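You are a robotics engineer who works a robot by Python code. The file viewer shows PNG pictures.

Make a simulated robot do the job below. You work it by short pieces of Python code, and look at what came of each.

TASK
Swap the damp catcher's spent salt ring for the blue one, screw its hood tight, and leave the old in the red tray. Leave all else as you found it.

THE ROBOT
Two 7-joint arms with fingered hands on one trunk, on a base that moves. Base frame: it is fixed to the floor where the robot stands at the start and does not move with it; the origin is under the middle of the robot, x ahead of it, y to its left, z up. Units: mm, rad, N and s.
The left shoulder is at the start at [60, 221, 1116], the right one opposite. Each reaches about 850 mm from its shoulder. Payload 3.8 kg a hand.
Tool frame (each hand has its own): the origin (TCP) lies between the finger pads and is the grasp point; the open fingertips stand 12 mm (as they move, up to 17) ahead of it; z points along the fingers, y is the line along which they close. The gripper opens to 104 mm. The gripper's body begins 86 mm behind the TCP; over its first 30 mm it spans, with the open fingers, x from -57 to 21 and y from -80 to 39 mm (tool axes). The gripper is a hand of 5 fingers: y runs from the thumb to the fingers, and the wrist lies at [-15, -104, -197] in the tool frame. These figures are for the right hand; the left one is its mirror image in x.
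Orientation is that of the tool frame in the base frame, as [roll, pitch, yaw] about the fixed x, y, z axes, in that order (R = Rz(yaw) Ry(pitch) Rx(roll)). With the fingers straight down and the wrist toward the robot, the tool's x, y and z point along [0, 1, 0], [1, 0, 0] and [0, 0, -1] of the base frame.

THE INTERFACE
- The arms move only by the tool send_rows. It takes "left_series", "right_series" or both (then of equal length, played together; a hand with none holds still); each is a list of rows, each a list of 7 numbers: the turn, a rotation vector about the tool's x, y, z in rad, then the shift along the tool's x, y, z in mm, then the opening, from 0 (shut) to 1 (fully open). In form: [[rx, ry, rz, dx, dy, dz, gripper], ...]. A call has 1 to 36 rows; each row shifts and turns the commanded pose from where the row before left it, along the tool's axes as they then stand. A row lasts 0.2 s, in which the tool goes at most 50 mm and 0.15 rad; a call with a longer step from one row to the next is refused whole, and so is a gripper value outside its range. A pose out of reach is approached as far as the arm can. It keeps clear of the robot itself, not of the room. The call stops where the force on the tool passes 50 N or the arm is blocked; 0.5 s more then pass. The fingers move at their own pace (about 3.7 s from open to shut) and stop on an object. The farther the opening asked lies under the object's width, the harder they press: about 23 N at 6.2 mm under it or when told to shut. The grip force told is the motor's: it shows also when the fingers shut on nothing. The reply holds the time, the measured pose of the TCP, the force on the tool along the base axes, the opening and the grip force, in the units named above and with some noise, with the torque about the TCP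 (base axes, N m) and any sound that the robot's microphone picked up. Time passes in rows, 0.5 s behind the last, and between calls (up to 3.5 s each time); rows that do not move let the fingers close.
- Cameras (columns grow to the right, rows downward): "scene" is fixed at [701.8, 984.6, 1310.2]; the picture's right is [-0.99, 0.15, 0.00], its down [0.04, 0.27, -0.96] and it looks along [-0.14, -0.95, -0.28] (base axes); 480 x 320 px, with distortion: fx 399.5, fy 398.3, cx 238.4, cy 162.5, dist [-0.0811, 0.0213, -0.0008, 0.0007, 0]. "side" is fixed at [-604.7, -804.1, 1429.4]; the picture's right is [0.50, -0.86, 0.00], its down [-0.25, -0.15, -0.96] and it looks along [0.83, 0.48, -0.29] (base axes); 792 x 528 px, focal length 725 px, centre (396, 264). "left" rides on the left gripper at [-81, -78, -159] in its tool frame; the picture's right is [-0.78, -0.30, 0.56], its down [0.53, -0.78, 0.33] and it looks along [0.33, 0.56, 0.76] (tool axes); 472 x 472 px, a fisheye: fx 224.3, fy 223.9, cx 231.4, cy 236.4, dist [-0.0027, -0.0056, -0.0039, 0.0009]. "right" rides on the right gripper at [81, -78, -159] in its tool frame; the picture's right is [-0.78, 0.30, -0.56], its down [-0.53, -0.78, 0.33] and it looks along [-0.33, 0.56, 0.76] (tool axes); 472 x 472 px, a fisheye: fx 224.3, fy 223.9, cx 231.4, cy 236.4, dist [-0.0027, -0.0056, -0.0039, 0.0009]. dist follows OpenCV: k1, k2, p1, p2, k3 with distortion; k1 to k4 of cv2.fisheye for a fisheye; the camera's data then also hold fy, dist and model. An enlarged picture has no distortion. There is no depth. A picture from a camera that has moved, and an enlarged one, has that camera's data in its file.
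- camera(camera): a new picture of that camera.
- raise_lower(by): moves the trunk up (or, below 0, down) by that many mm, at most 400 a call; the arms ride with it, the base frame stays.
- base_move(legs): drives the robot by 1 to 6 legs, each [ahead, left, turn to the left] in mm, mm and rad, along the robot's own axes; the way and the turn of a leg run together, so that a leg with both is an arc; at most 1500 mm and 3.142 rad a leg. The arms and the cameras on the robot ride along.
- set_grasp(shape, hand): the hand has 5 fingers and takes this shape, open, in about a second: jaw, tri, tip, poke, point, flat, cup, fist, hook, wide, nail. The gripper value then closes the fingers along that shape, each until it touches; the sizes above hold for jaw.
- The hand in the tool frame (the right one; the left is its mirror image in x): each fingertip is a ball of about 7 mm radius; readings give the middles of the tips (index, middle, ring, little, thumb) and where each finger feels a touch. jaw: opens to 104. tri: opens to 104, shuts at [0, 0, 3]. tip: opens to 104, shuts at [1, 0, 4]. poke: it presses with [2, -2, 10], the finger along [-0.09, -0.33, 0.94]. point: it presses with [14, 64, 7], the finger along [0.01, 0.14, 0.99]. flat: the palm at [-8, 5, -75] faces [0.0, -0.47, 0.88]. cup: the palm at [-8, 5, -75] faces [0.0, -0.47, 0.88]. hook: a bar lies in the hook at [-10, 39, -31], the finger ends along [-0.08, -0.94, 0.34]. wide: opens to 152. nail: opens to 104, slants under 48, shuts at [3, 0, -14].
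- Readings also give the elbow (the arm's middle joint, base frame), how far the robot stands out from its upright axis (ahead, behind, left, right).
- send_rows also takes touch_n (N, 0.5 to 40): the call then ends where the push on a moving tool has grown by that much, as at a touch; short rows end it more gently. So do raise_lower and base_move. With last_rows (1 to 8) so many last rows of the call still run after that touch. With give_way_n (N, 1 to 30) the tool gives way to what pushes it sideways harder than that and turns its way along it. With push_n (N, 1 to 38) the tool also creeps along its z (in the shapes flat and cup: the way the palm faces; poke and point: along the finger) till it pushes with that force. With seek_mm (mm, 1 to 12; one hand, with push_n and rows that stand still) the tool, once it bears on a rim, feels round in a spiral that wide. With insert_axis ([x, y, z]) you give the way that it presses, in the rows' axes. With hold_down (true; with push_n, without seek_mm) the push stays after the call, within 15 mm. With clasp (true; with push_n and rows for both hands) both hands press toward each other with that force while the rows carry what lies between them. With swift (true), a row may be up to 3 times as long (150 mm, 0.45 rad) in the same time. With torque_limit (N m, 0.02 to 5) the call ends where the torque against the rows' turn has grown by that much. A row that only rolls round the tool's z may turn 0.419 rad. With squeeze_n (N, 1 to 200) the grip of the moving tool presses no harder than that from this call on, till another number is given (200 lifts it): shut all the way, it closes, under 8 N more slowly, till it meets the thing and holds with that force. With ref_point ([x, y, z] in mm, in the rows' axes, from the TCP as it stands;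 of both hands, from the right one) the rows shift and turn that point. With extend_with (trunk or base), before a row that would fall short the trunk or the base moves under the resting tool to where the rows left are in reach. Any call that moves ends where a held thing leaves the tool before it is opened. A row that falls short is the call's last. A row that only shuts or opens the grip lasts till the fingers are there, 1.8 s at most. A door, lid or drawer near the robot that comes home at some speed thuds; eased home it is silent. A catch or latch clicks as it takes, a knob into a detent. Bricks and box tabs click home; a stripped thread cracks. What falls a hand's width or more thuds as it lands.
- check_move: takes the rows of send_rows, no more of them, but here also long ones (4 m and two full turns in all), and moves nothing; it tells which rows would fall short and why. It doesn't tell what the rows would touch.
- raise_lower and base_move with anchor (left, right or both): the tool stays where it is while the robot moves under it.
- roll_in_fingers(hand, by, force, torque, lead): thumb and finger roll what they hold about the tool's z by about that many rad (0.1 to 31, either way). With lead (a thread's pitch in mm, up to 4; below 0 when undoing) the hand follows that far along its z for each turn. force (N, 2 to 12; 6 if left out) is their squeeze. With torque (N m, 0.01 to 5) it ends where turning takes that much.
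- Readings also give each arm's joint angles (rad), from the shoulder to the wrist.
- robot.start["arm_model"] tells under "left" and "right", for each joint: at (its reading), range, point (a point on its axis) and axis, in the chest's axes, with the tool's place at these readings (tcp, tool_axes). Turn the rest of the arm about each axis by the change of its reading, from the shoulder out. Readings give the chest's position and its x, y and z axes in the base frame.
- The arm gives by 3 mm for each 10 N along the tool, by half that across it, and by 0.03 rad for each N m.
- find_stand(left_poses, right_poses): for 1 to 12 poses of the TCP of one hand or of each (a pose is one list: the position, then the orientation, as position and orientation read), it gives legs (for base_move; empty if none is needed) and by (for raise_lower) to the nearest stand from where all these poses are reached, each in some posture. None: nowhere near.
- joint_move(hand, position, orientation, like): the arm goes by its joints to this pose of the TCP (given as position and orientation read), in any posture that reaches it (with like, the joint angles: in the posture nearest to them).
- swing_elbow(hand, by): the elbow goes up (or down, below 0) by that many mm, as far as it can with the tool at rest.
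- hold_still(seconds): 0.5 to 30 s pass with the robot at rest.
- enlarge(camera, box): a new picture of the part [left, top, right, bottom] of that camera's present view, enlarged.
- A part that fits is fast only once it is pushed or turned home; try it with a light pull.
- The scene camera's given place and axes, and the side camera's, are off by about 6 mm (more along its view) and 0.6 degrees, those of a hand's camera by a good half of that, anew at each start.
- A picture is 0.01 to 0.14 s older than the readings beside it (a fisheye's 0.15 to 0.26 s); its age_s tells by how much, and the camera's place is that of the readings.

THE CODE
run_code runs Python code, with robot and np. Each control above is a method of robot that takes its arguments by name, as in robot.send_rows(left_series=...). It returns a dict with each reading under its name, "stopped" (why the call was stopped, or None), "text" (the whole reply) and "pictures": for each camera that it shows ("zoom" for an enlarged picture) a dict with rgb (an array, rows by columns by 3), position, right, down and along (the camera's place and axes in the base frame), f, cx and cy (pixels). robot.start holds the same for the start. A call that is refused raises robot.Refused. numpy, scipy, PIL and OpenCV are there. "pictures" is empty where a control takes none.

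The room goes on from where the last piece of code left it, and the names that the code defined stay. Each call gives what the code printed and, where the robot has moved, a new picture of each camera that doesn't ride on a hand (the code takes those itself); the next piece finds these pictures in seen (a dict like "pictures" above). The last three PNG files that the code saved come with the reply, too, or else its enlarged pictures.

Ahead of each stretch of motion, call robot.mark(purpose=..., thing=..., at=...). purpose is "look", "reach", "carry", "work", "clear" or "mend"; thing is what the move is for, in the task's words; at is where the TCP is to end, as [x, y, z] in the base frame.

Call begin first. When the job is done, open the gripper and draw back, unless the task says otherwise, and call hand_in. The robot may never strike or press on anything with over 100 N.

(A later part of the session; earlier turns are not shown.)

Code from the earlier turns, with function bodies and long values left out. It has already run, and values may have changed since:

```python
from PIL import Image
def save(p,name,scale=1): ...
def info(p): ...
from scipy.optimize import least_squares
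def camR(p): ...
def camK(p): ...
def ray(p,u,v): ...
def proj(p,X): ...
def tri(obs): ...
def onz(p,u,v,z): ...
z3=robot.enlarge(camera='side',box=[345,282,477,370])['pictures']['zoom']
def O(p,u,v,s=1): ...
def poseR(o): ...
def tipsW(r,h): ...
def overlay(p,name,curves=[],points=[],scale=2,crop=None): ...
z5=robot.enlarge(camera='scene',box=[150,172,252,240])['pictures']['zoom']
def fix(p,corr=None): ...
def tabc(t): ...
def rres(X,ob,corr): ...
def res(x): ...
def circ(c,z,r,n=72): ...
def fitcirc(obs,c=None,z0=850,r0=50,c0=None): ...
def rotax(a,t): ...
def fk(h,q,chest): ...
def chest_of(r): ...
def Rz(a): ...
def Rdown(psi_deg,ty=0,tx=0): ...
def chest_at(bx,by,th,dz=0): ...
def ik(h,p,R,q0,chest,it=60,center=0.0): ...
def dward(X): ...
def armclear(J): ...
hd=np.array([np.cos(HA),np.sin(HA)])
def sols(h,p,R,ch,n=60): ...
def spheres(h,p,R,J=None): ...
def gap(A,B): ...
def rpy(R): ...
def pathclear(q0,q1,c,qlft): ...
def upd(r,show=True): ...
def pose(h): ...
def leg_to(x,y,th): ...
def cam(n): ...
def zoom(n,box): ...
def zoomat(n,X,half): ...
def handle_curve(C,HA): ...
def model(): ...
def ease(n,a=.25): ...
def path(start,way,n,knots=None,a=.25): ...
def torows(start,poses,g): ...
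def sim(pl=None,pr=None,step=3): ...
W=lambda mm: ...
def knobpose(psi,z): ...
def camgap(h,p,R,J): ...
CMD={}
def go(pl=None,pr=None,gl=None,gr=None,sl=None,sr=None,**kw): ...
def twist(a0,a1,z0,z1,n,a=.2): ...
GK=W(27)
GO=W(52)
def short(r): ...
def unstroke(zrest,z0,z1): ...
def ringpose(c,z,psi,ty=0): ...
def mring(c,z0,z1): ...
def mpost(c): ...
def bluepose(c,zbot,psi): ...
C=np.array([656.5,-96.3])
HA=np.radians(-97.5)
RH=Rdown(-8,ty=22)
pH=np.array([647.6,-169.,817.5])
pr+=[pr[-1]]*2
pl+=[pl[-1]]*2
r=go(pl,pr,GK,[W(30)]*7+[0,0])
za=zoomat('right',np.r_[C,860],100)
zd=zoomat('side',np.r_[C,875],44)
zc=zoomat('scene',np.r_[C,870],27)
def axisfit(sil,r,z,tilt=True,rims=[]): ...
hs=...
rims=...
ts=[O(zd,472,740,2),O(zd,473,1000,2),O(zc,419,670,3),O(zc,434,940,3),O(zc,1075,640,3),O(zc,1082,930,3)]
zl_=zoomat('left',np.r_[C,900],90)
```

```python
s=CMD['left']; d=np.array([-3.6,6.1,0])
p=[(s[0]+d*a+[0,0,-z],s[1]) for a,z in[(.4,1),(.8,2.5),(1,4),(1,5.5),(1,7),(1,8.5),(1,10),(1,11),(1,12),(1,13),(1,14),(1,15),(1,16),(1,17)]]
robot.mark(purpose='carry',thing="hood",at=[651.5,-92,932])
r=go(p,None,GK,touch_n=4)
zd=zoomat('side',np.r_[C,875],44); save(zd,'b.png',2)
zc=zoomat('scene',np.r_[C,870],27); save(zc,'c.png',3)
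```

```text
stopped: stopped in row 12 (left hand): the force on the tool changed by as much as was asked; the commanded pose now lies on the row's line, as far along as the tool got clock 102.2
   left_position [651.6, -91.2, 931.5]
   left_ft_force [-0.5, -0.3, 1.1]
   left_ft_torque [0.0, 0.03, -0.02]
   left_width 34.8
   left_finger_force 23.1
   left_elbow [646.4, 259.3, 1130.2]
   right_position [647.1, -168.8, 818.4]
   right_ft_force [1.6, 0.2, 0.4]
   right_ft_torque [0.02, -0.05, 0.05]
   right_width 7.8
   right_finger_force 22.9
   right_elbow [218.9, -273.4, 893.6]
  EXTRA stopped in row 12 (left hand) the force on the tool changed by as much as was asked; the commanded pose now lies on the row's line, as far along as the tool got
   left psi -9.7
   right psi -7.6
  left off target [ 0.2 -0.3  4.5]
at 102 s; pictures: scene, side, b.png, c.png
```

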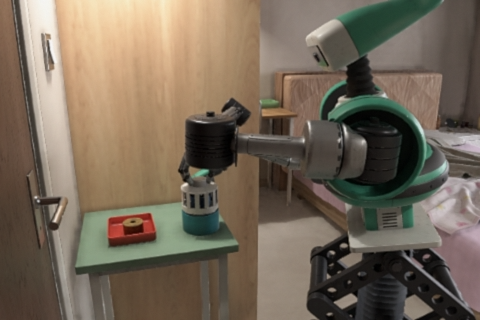

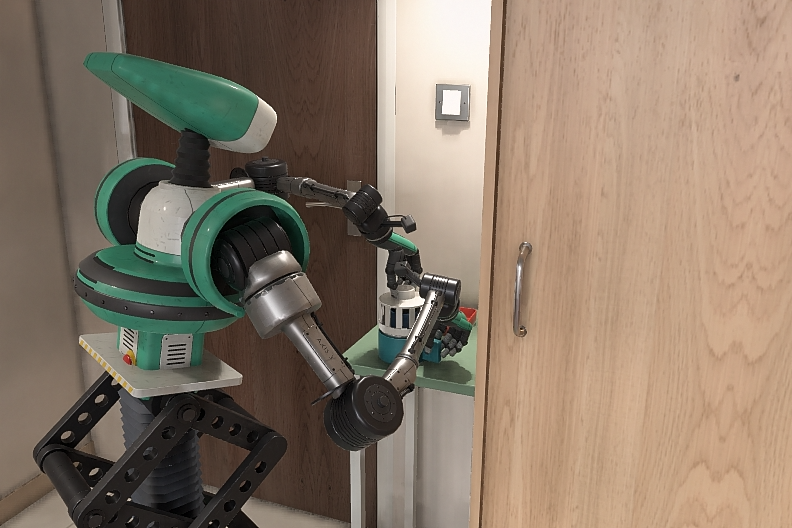

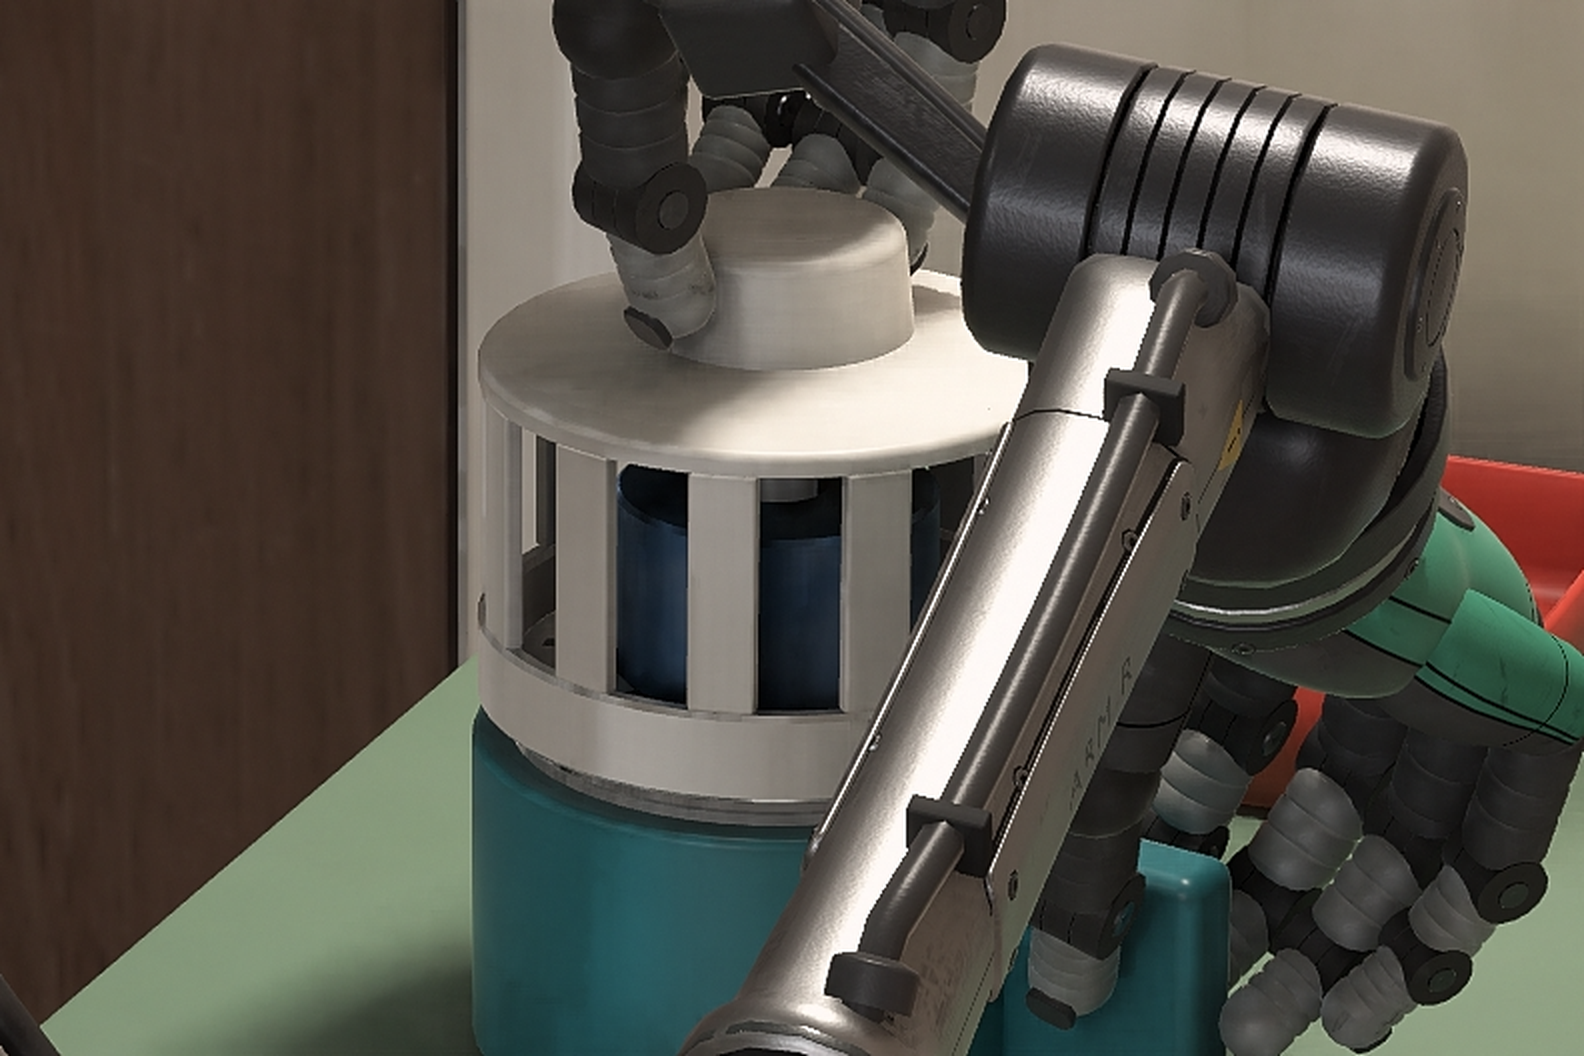

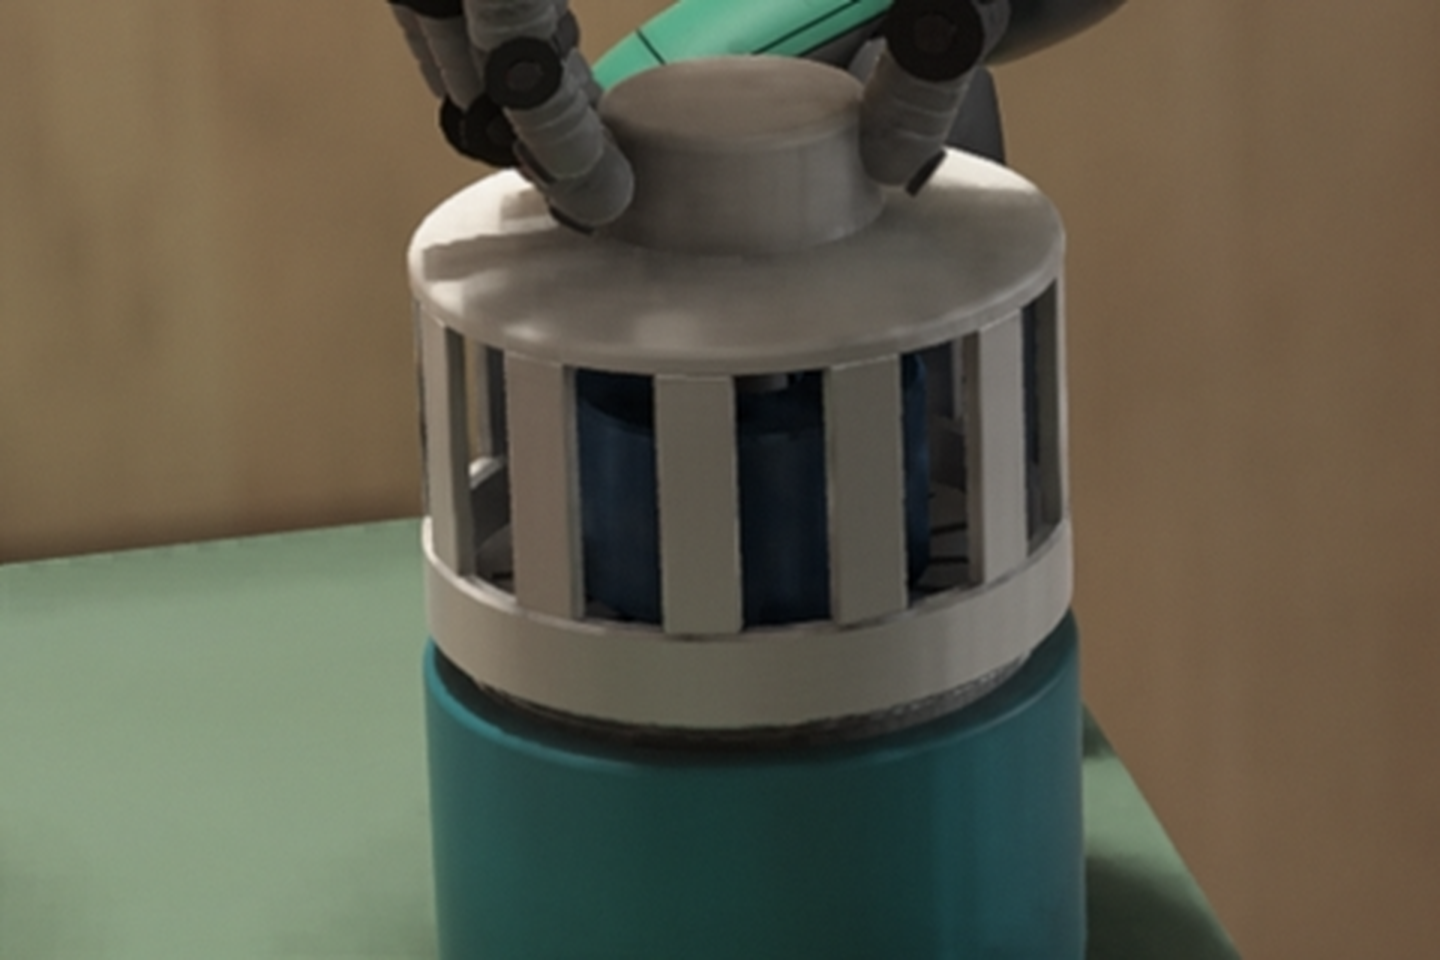

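```python
KOFF=np.array([-2,1.2,0.]); C=(np.array([651.5,-91.1,0])+Rdown(-10)@KOFF)[:2]; print(C)
CMD['left']=knobpose(-10,931.2)
pl=twist(-10,-135,930.5,929.0,14,a=.25); pl+=[pl[-1]]*2
robot.mark(purpose='work',thing="hood",at=[float(v) for v in pl[-1][0]])
r=go(pl,None,GK,torque_limit=0.4); print(r.get('left_touch'))
zd=zoomat('side',np.r_[656.5,-96.3,875],44); save(zd,'b.png',1.5)
zc=zoomat('scene',np.r_[656.5,-96.3,870],27); save(zc,'c.png',2)
```

```text
[652.334 -93.278]
stopped: None clock 105.8
   left_position [654.9, -94.0, 931.2]
   left_ft_force [2.1, 1.5, 2.5]
   left_mean force [3.4, -0.09, 2.29]
   left_ft_torque [-0.03, -0.02, 0.02]
   left_width 34.1
   left_finger_force 22.8
   left_elbow [650.2, 286.4, 1079.4]
   right_position [648.0, -167.3, 817.3]
   right_ft_force [0.5, -1.5, 0.0]
   right_mean force [-1.79, 0.88, 1.13]
   right_ft_torque [0.0, 0.01, 0.05]
   right_width 7.9
   right_finger_force 23.1
   right_elbow [219.0, -270.0, 892.1]
   left psi -135.2
   right psi -7.6
  left off target [ 0.303 -0.156  2.2  ]
[[-5.3, 24.0, 5.3], [10.4, 20.8, 4.4], None, None, [-1.0, -19.8, 3.1]]
at 106 s; pictures: scene, side, b.png, c.png
```

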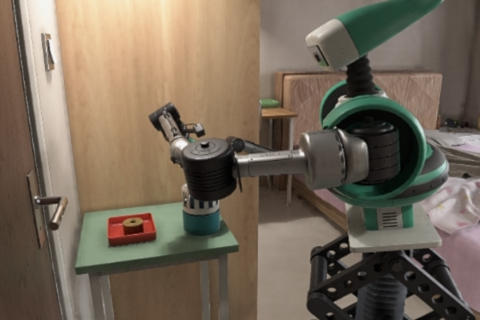

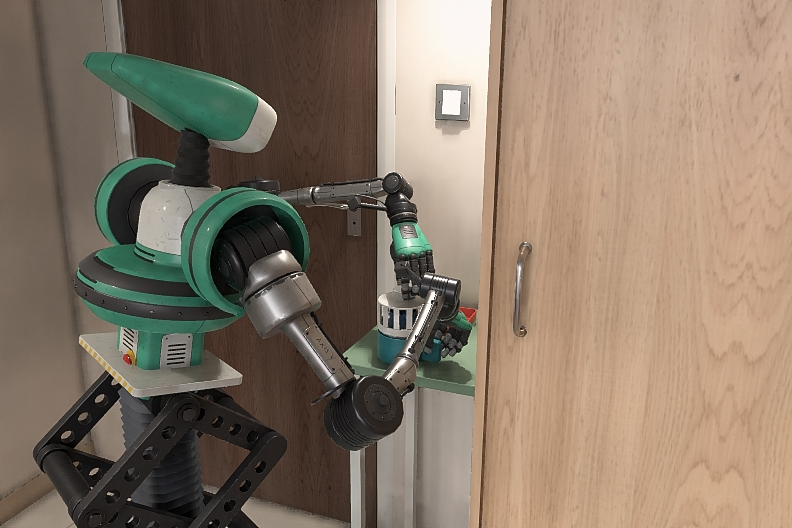

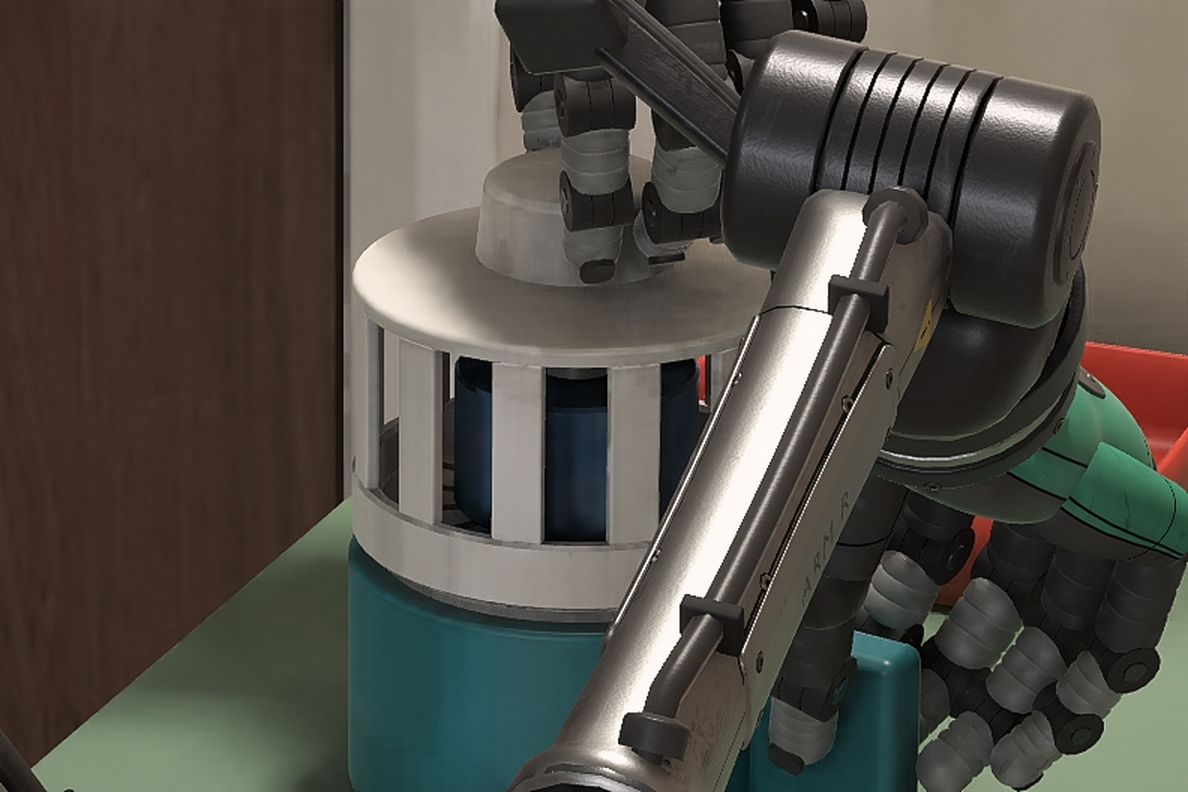

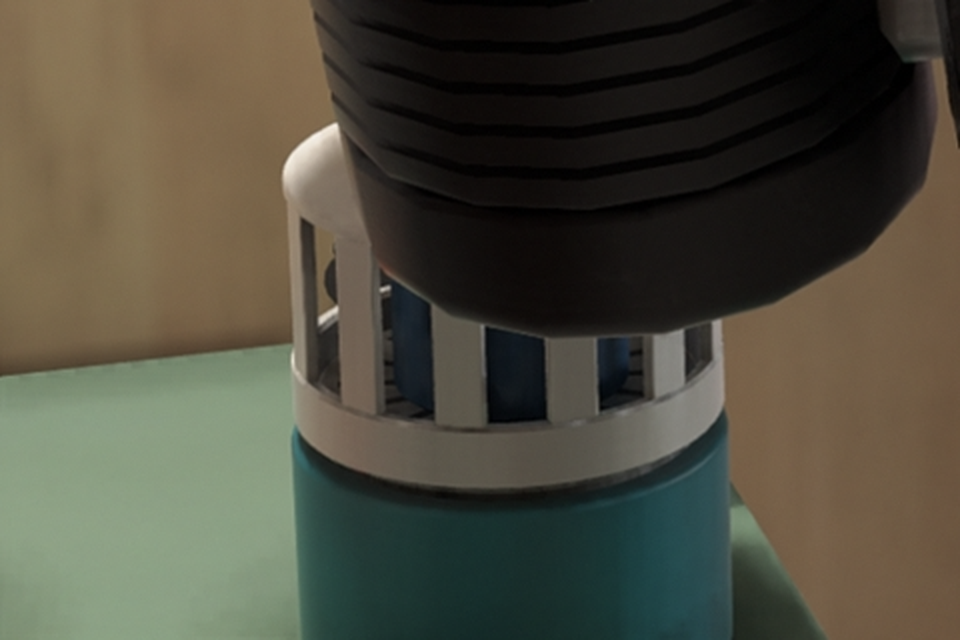

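```python
KOFF=np.array([-.5,.8,0.]); C=np.array([653.4,-93.3])
def regrip(z0):
    s=CMD['left']; a0=np.degrees(np.arctan2(s[1][1,1],s[1][0,1])); d=s[0]-knobpose(a0,s[0][2])[0]
    n=9; e=ease(n,.25); back=twist(a0,-10,s[0][2],z0,n,a=.25); back=[(p+d*(1-t),R) for (p,R),t in zip(back,np.linspace(1/n,1,n))]
    r=go([s]+back+[back[-1]],None,[GO]*(n+1)+[GK])
    assert r['stopped'] is None and r['left_finger_force']>10
def stroke(z0,z1,lim=.4,n=13):
    robot.mark(purpose='work',thing="hood",at=[float(v) for v in knobpose(-135,z1)[0]])
    regrip(z0)
    pl=twist(-10,-135,z0,z1,n,a=.2); pl+=[pl[-1]]*2
    return go(pl,None,GK,torque_limit=lim)
r=stroke(928.6,926.8)
if r['stopped'] is None and abs(r['left_mean force'][2])<8: r=stroke(927.2,925.4)
zd=zoomat('side',np.r_[656.5,-96.3,875],44); save(zd,'b.png',1.5)
za=zoomat('right',np.r_[C+50*hd,840],130); overlay(fix(za),'a.png',[handle_curve(C,HA)],[],scale=2)
```

```text
stopped: None clock 110.9
   left_position [652.3, -93.2, 931.0]
   left_ft_force [-2.3, 0.3, 1.3]
   left_ft_torque [-0.02, 0.03, 0.01]
   left_width 36.4
   left_finger_force 22.3
   left_elbow [644.6, 253.2, 1126.9]
   right_position [648.4, -168.0, 818.1]
   right_ft_force [0.2, -0.5, -0.3]
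   right_ft_torque [-0.04, -0.04, -0.03]
   right_width 7.1
   right_finger_force 22.9
   right_elbow [220.9, -270.8, 895.9]
   left psi -9.8
   right psi -7.8
  left off target [-0.399 -0.531  2.4  ]
stopped: None clock 114.4
   left_position [655.0, -91.0, 927.8]
   left_ft_force [0.9, 1.7, 3.1]
   left_mean force [-0.37, 2.71, 3.02]
   left_ft_torque [-0.01, 0.03, 0.04]
   left_width 34.2
   left_finger_force 22.8
   left_elbow [650.0, 283.7, 1085.2]
   right_position [647.8, -166.7, 819.0]
   right_ft_force [-1.2, 0.5, 0.6]
   right_mean force [0.8, -2.32, 0.14]
   right_ft_torque [-0.02, -0.01, 0.04]
   right_width 8.2
   right_finger_force 22.9
   right_elbow [220.9, -270.8, 895.9]
   left psi -134.6
   right psi -7.5
  left off target [0.681 2.088 1.   ]
stopped: None clock 118.7
   left_position [651.0, -93.5, 929.5]
   left_ft_force [-1.9, 0.6, -0.1]
   left_ft_torque [0.01, 0.02, -0.02]
   left_width 37.1
   left_finger_force 22.6
   left_elbow [642.6, 257.4, 1132.6]
   right_position [647.3, -167.0, 818.8]
   right_ft_force [0.7, -0.2, -0.6]
   right_ft_torque [0.04, 0.01, -0.05]
   right_width 7.4
   right_finger_force 22.2
   right_elbow [218.8, -269.7, 892.4]
   left psi -10.0
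   right psi -7.6
  left off target [-1.699 -0.831  2.3  ]
stopped: None clock 122.0
   left_position [655.1, -93.2, 928.8]
   left_ft_force [-0.4, -3.2, 1.1]
   left_mean force [0.69, -0.99, 1.92]
   left_ft_torque [-0.1, 0.1, 0.05]
   left_width 33.6
   left_finger_force 23.2
   left_elbow [651.9, 285.4, 1086.7]
   right_position [647.3, -166.5, 818.7]
   right_ft_force [-0.5, 1.7, 0.3]
   right_mean force [0.59, 0.78, 0.31]
   right_ft_torque [-0.01, -0.01, 0.01]
   right_width 7.9
   right_finger_force 22.7
   right_elbow [218.8, -269.7, 892.4]
   left psi -135.0
   right psi -7.5
  left off target [ 0.781 -0.112  3.4  ]
at 122 s; pictures: scene, side, b.png, a.png
```

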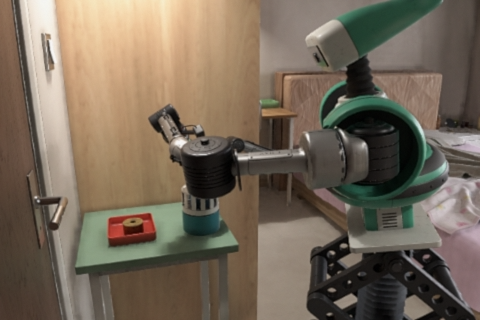

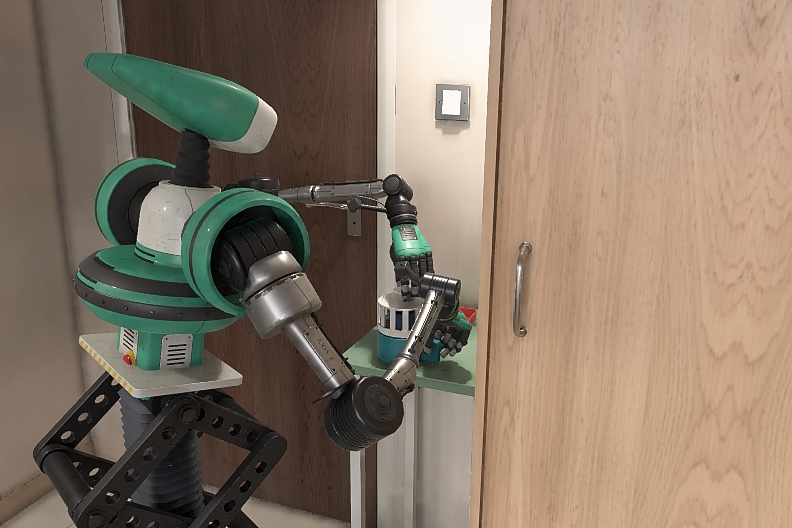

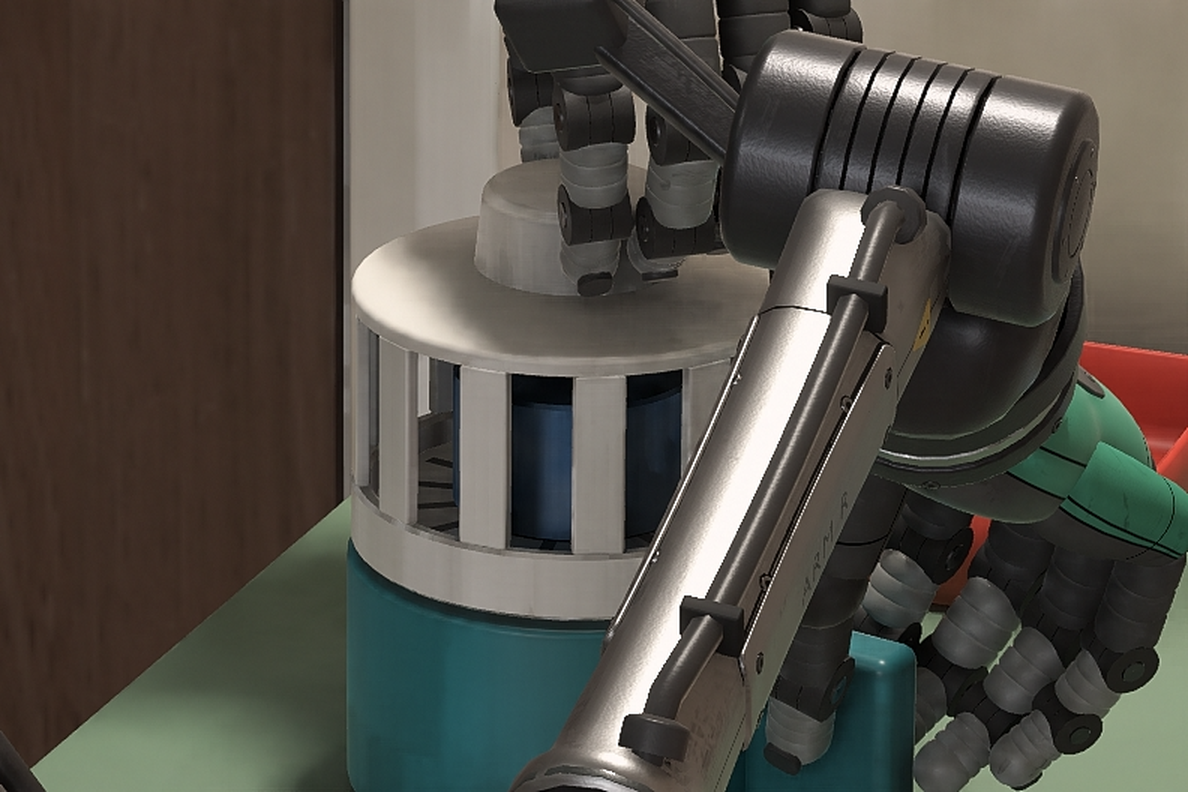

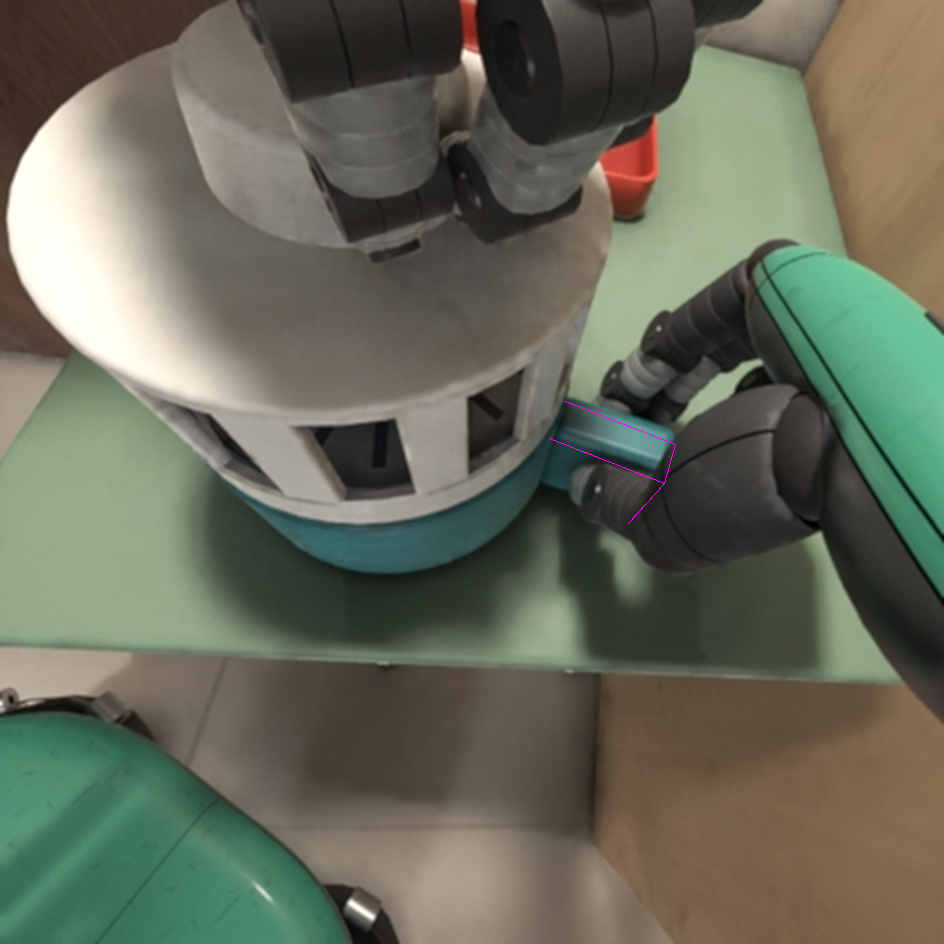

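```python
r=stroke(925.2,923.6,lim=.4,n=16)
zd=zoomat('side',np.r_[656.5,-96.3,875],44); save(zd,'b.png',1.5)
za=zoomat('right',np.r_[C+50*hd,840],130); overlay(fix(za),'a.png',[handle_curve(C,HA)],[],scale=2)
```

```text
stopped: None clock 126.2
   left_position [652.7, -92.7, 926.5]
   left_ft_force [-1.0, -0.3, 0.7]
   left_ft_torque [0.05, 0.0, 0.0]
   left_width 37.4
   left_finger_force 22.8
   left_elbow [642.1, 258.1, 1144.2]
   right_position [648.3, -169.5, 818.3]
   right_ft_force [0.7, 0.7, 0.5]
   right_ft_torque [-0.02, -0.02, -0.06]
   right_width 7.9
   right_finger_force 23.1
   right_elbow [218.8, -269.7, 892.4]
   left psi -9.9
   right psi -7.9
  left off target [ 0.001 -0.031  1.3  ]
stopped: None clock 130.1
   left_position [653.9, -94.1, 925.8]
   left_ft_force [-0.3, -3.3, 2.1]
   left_mean force [0.53, -2.97, 1.27]
   left_ft_torque [-0.08, 0.12, 0.04]
   left_width 34.6
   left_finger_force 22.8
   left_elbow [651.2, 286.1, 1091.9]
   right_position [648.2, -166.5, 818.5]
   right_ft_force [-1.8, 2.7, 0.7]
   right_mean force [-0.98, 2.64, 0.88]
   right_ft_torque [0.02, -0.02, 0.04]
   right_width 8.2
   right_finger_force 23.5
   right_elbow [218.8, -269.7, 892.4]
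   left psi -134.9
   right psi -7.6
  left off target [-0.419 -1.012  2.2  ]
at 130 s; pictures: scene, side, b.png, a.png
```

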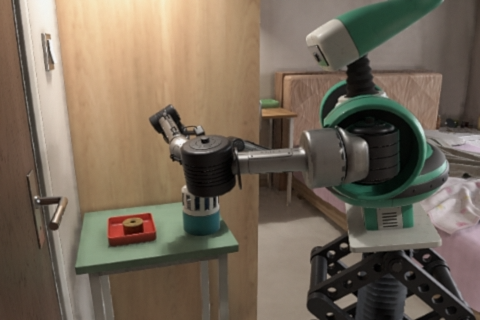

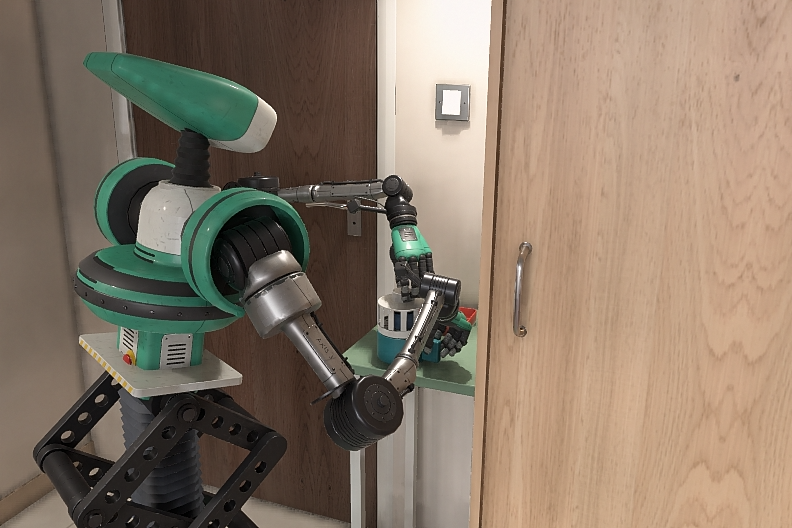

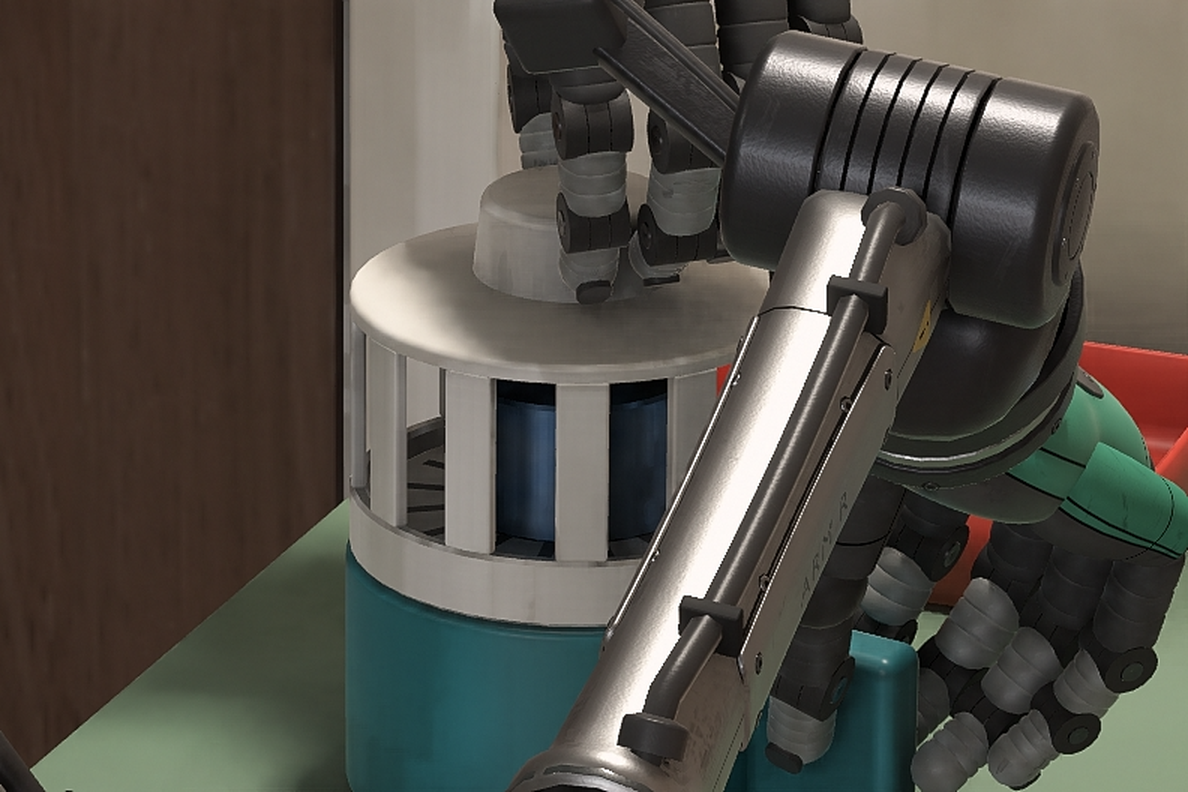

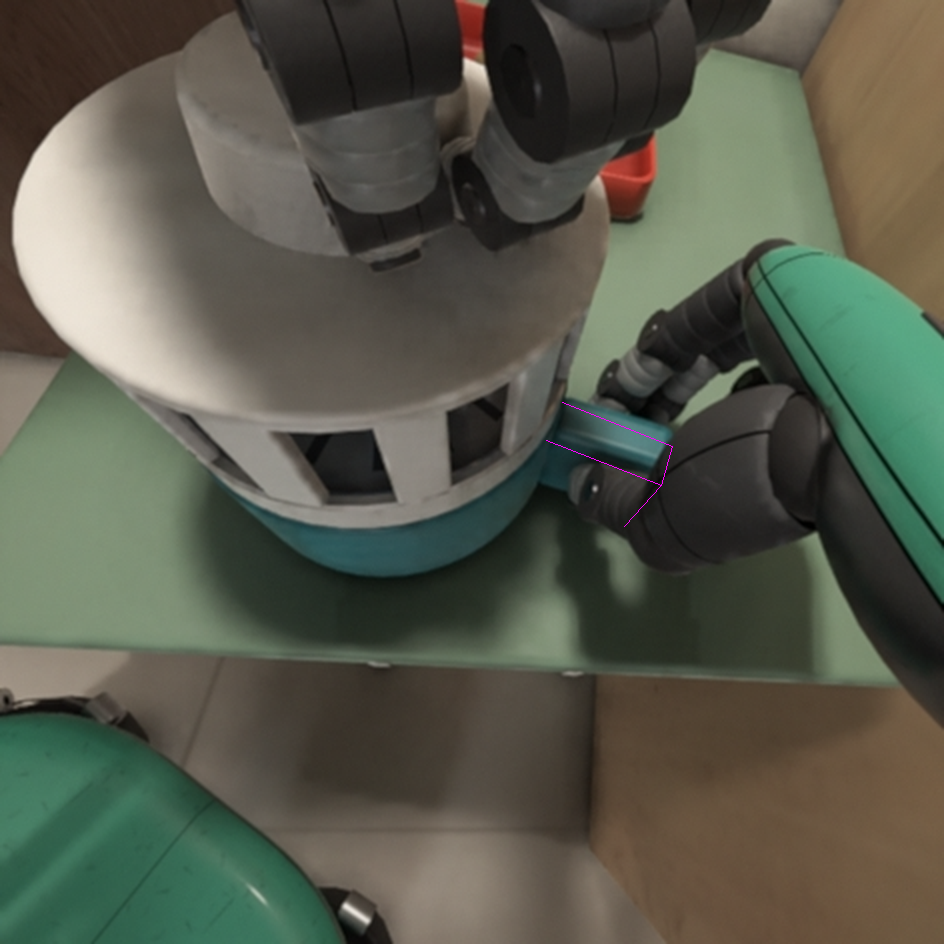

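```python
robot.mark(purpose='work',thing="hood",at=[float(v) for v in knobpose(-80,925)[0]])
s=CMD['left']; back=twist(-135,-30,923.6,924.0,8,a=.25)
r=go([s]+back+[back[-1]],None,[GO]*9+[GK])
assert r['stopped'] is None and r['left_finger_force']>10
pl=twist(-30,-130,924.0,922.7,28,a=.04)
r=go(pl,None,GK,torque_limit=.45)
zd=zoomat('side',np.r_[656.5,-96.3,875],44); save(zd,'b.png',1.5)
za=zoomat('right',np.r_[C+50*hd,840],130); overlay(fix(za),'a.png',[handle_curve(C,HA)],[],scale=2)
zc=zoomat('scene',np.r_[656.5,-96.3,860],30); save(zc,'c.png',2.5)
```

```text
stopped: None clock 134.2
   left_position [651.7, -93.0, 925.2]
   left_ft_force [-1.0, 2.4, 1.1]
   left_ft_torque [-0.04, 0.0, 0.01]
   left_width 36.3
   left_finger_force 22.7
   left_elbow [646.9, 290.7, 1152.3]
   right_position [648.4, -169.6, 818.0]
   right_ft_force [0.5, -3.5, -0.4]
   right_ft_torque [-0.04, 0.04, -0.11]
   right_width 7.4
   right_finger_force 23.3
   right_elbow [218.8, -269.7, 892.4]
   left psi -29.8
   right psi -7.7
  left off target [-1.257 -0.533  1.2  ]
stopped: stopped in row 17 (left hand): the torque grew by the amount asked; the commanded pose is now the measured one clock 138.4
   left_position [657.2, -93.9, 926.3]
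   left_ft_force [2.9, 0.5, 0.7]
   left_ft_torque [-0.06, 0.0, 0.43]
   left_width 34.0
   left_finger_force 23.2
   left_elbow [658.4, 343.7, 1127.8]
   right_position [646.8, -169.5, 818.0]
   right_ft_force [-4.4, -1.4, 1.4]
   right_ft_torque [-0.04, 0.03, -0.08]
   right_width 7.2
   right_finger_force 23.7
   right_elbow [216.9, -271.7, 893.2]
  EXTRA stopped in row 17 (left hand) the torque grew by the amount asked; the commanded pose is now the measured one
   left psi -87.7
   right psi -7.8
  left off target [ 2.903 -0.891  3.6  ]
at 138 s; pictures: scene, side, b.png, a.png, c.png
```

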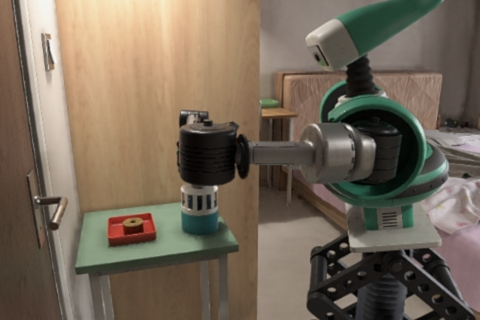

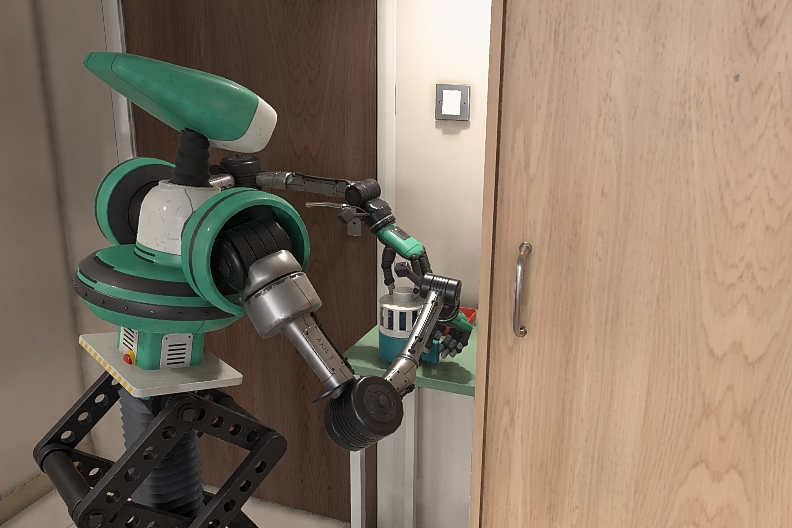

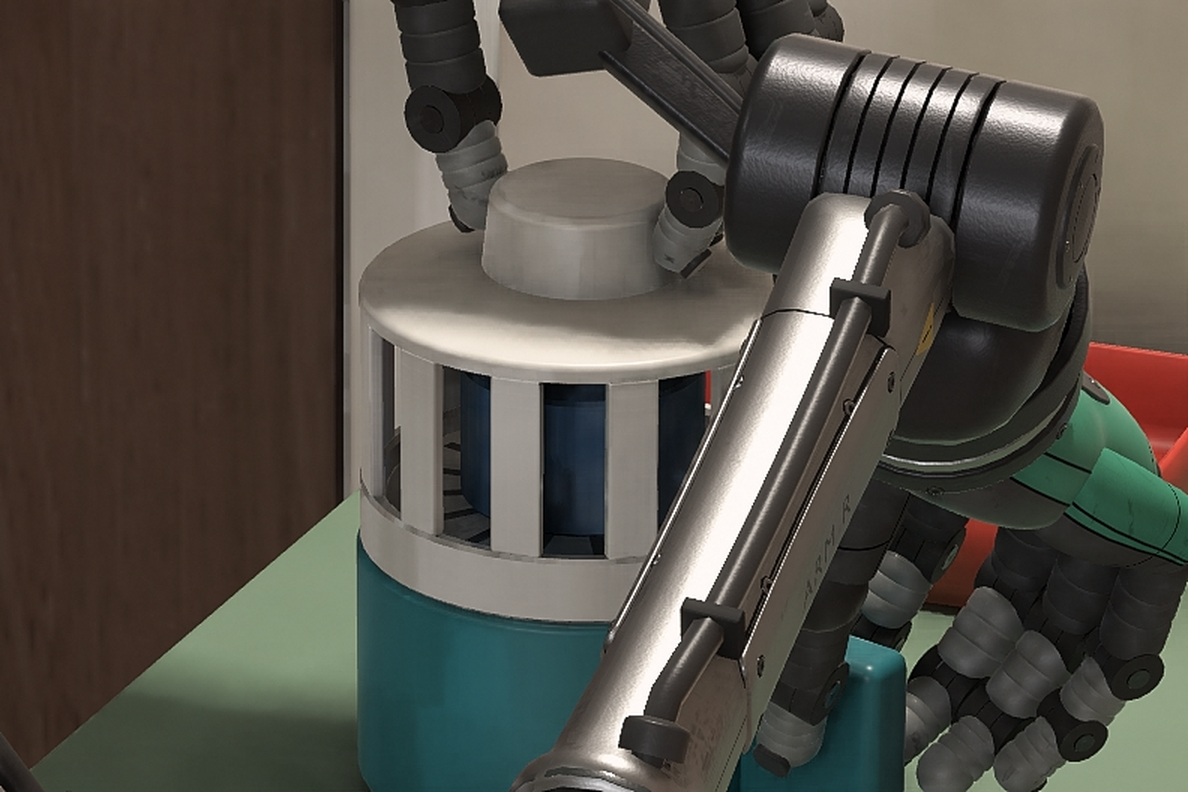

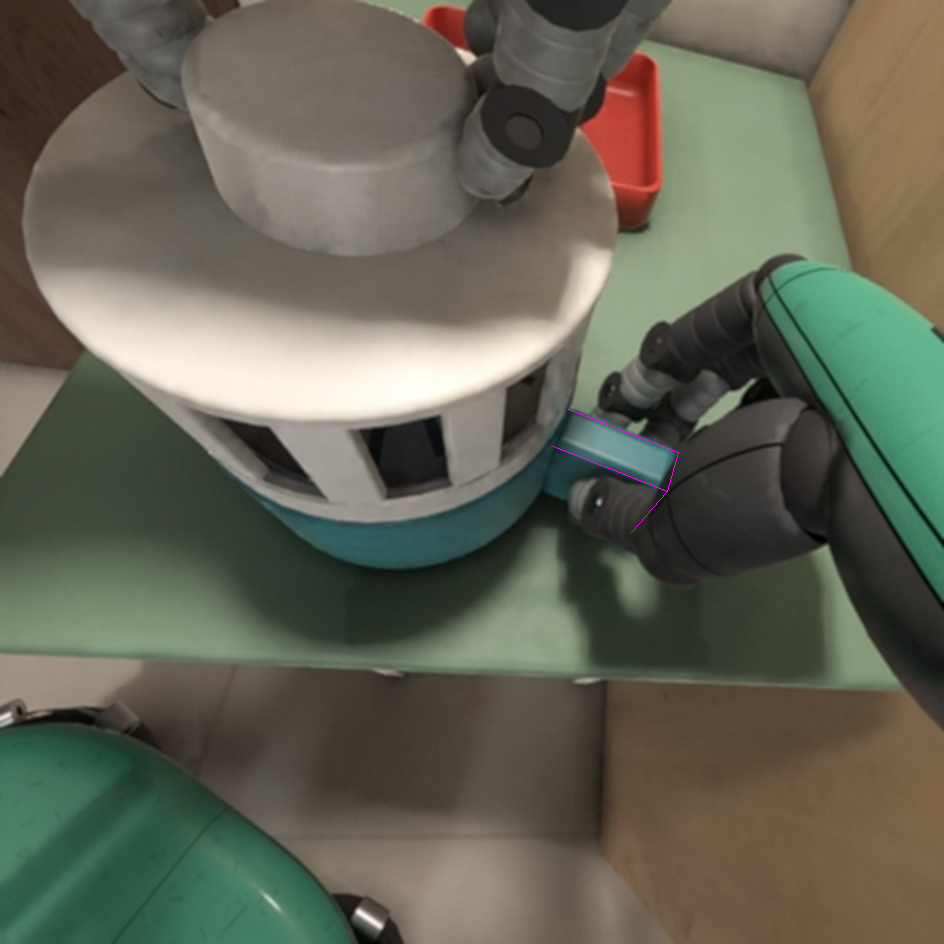

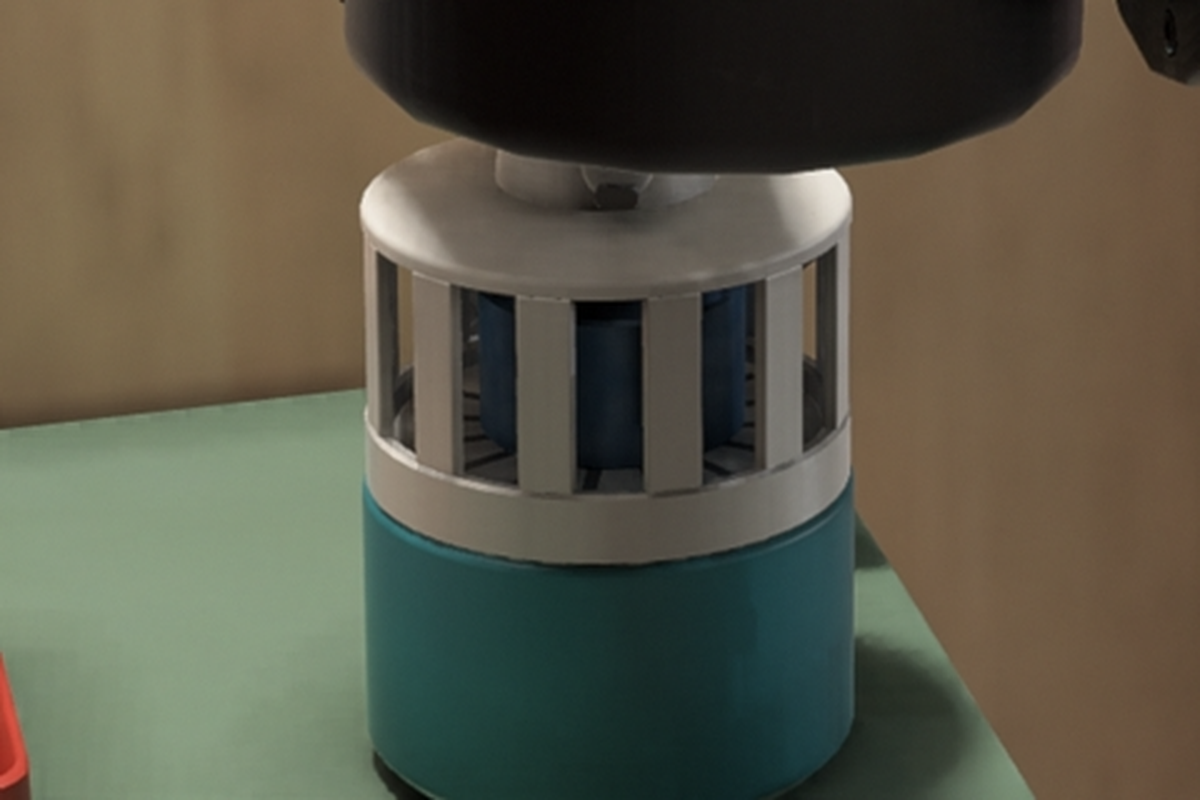

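```python
z3b=zoom('side',[345,282,477,370])
a=Image.fromarray(z3['rgb'].astype(np.uint8)); b=Image.fromarray(z3b['rgb'].astype(np.uint8))
im=Image.new('RGB',(1600,1040)); im.paste(a.crop((200,250,400,510)).resize((800,1040),Image.LANCZOS),(0,0)); im.paste(b.crop((190,250,390,510)).resize((800,1040),Image.LANCZOS),(800,0)); im.save('a.png')
z5b=zoom('scene',[150,172,252,240])
a=Image.fromarray(z5['rgb'].astype(np.uint8)); b=Image.fromarray(z5b['rgb'].astype(np.uint8))
im=Image.new('RGB',(1600,880)); im.paste(a.crop((125,90,325,310)).resize((800,880),Image.LANCZOS),(0,0)); im.paste(b.crop((129,90,329,310)).resize((800,880),Image.LANCZOS),(800,0)); im.save('b.png')
for p,u in((z3,350),(z3b,340)):
    g=p['rgb'].astype(float)[:,u-3:u+4].mean(1); print(np.round(g[324:346,1])); print(np.round(g[486:502,2]-g[486:502,0]))
```

```text
[174. 173. 173. 173. 173. 176. 192.  79.  77.  58.  79. 116.  84.  90.  96. 110. 104. 101. 104. 104. 104. 105.]
[40. 37. 35. 31. 27. 24. 23. 21. 15.  7.  3.  3.  2.  1.  1.  1.]
[138. 138. 137. 137. 137. 137. 137. 136. 135. 135. 135. 137. 146.  79.  38.  68.  72.  67.  70.  79.  81.  75.]
[ -8.  -8.  -8.  -9. -10. -11. -12. -14. -16. -18. -20. -21. -21. -21. -20. -20.]
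at 138 s; pictures: a.png, b.png
```

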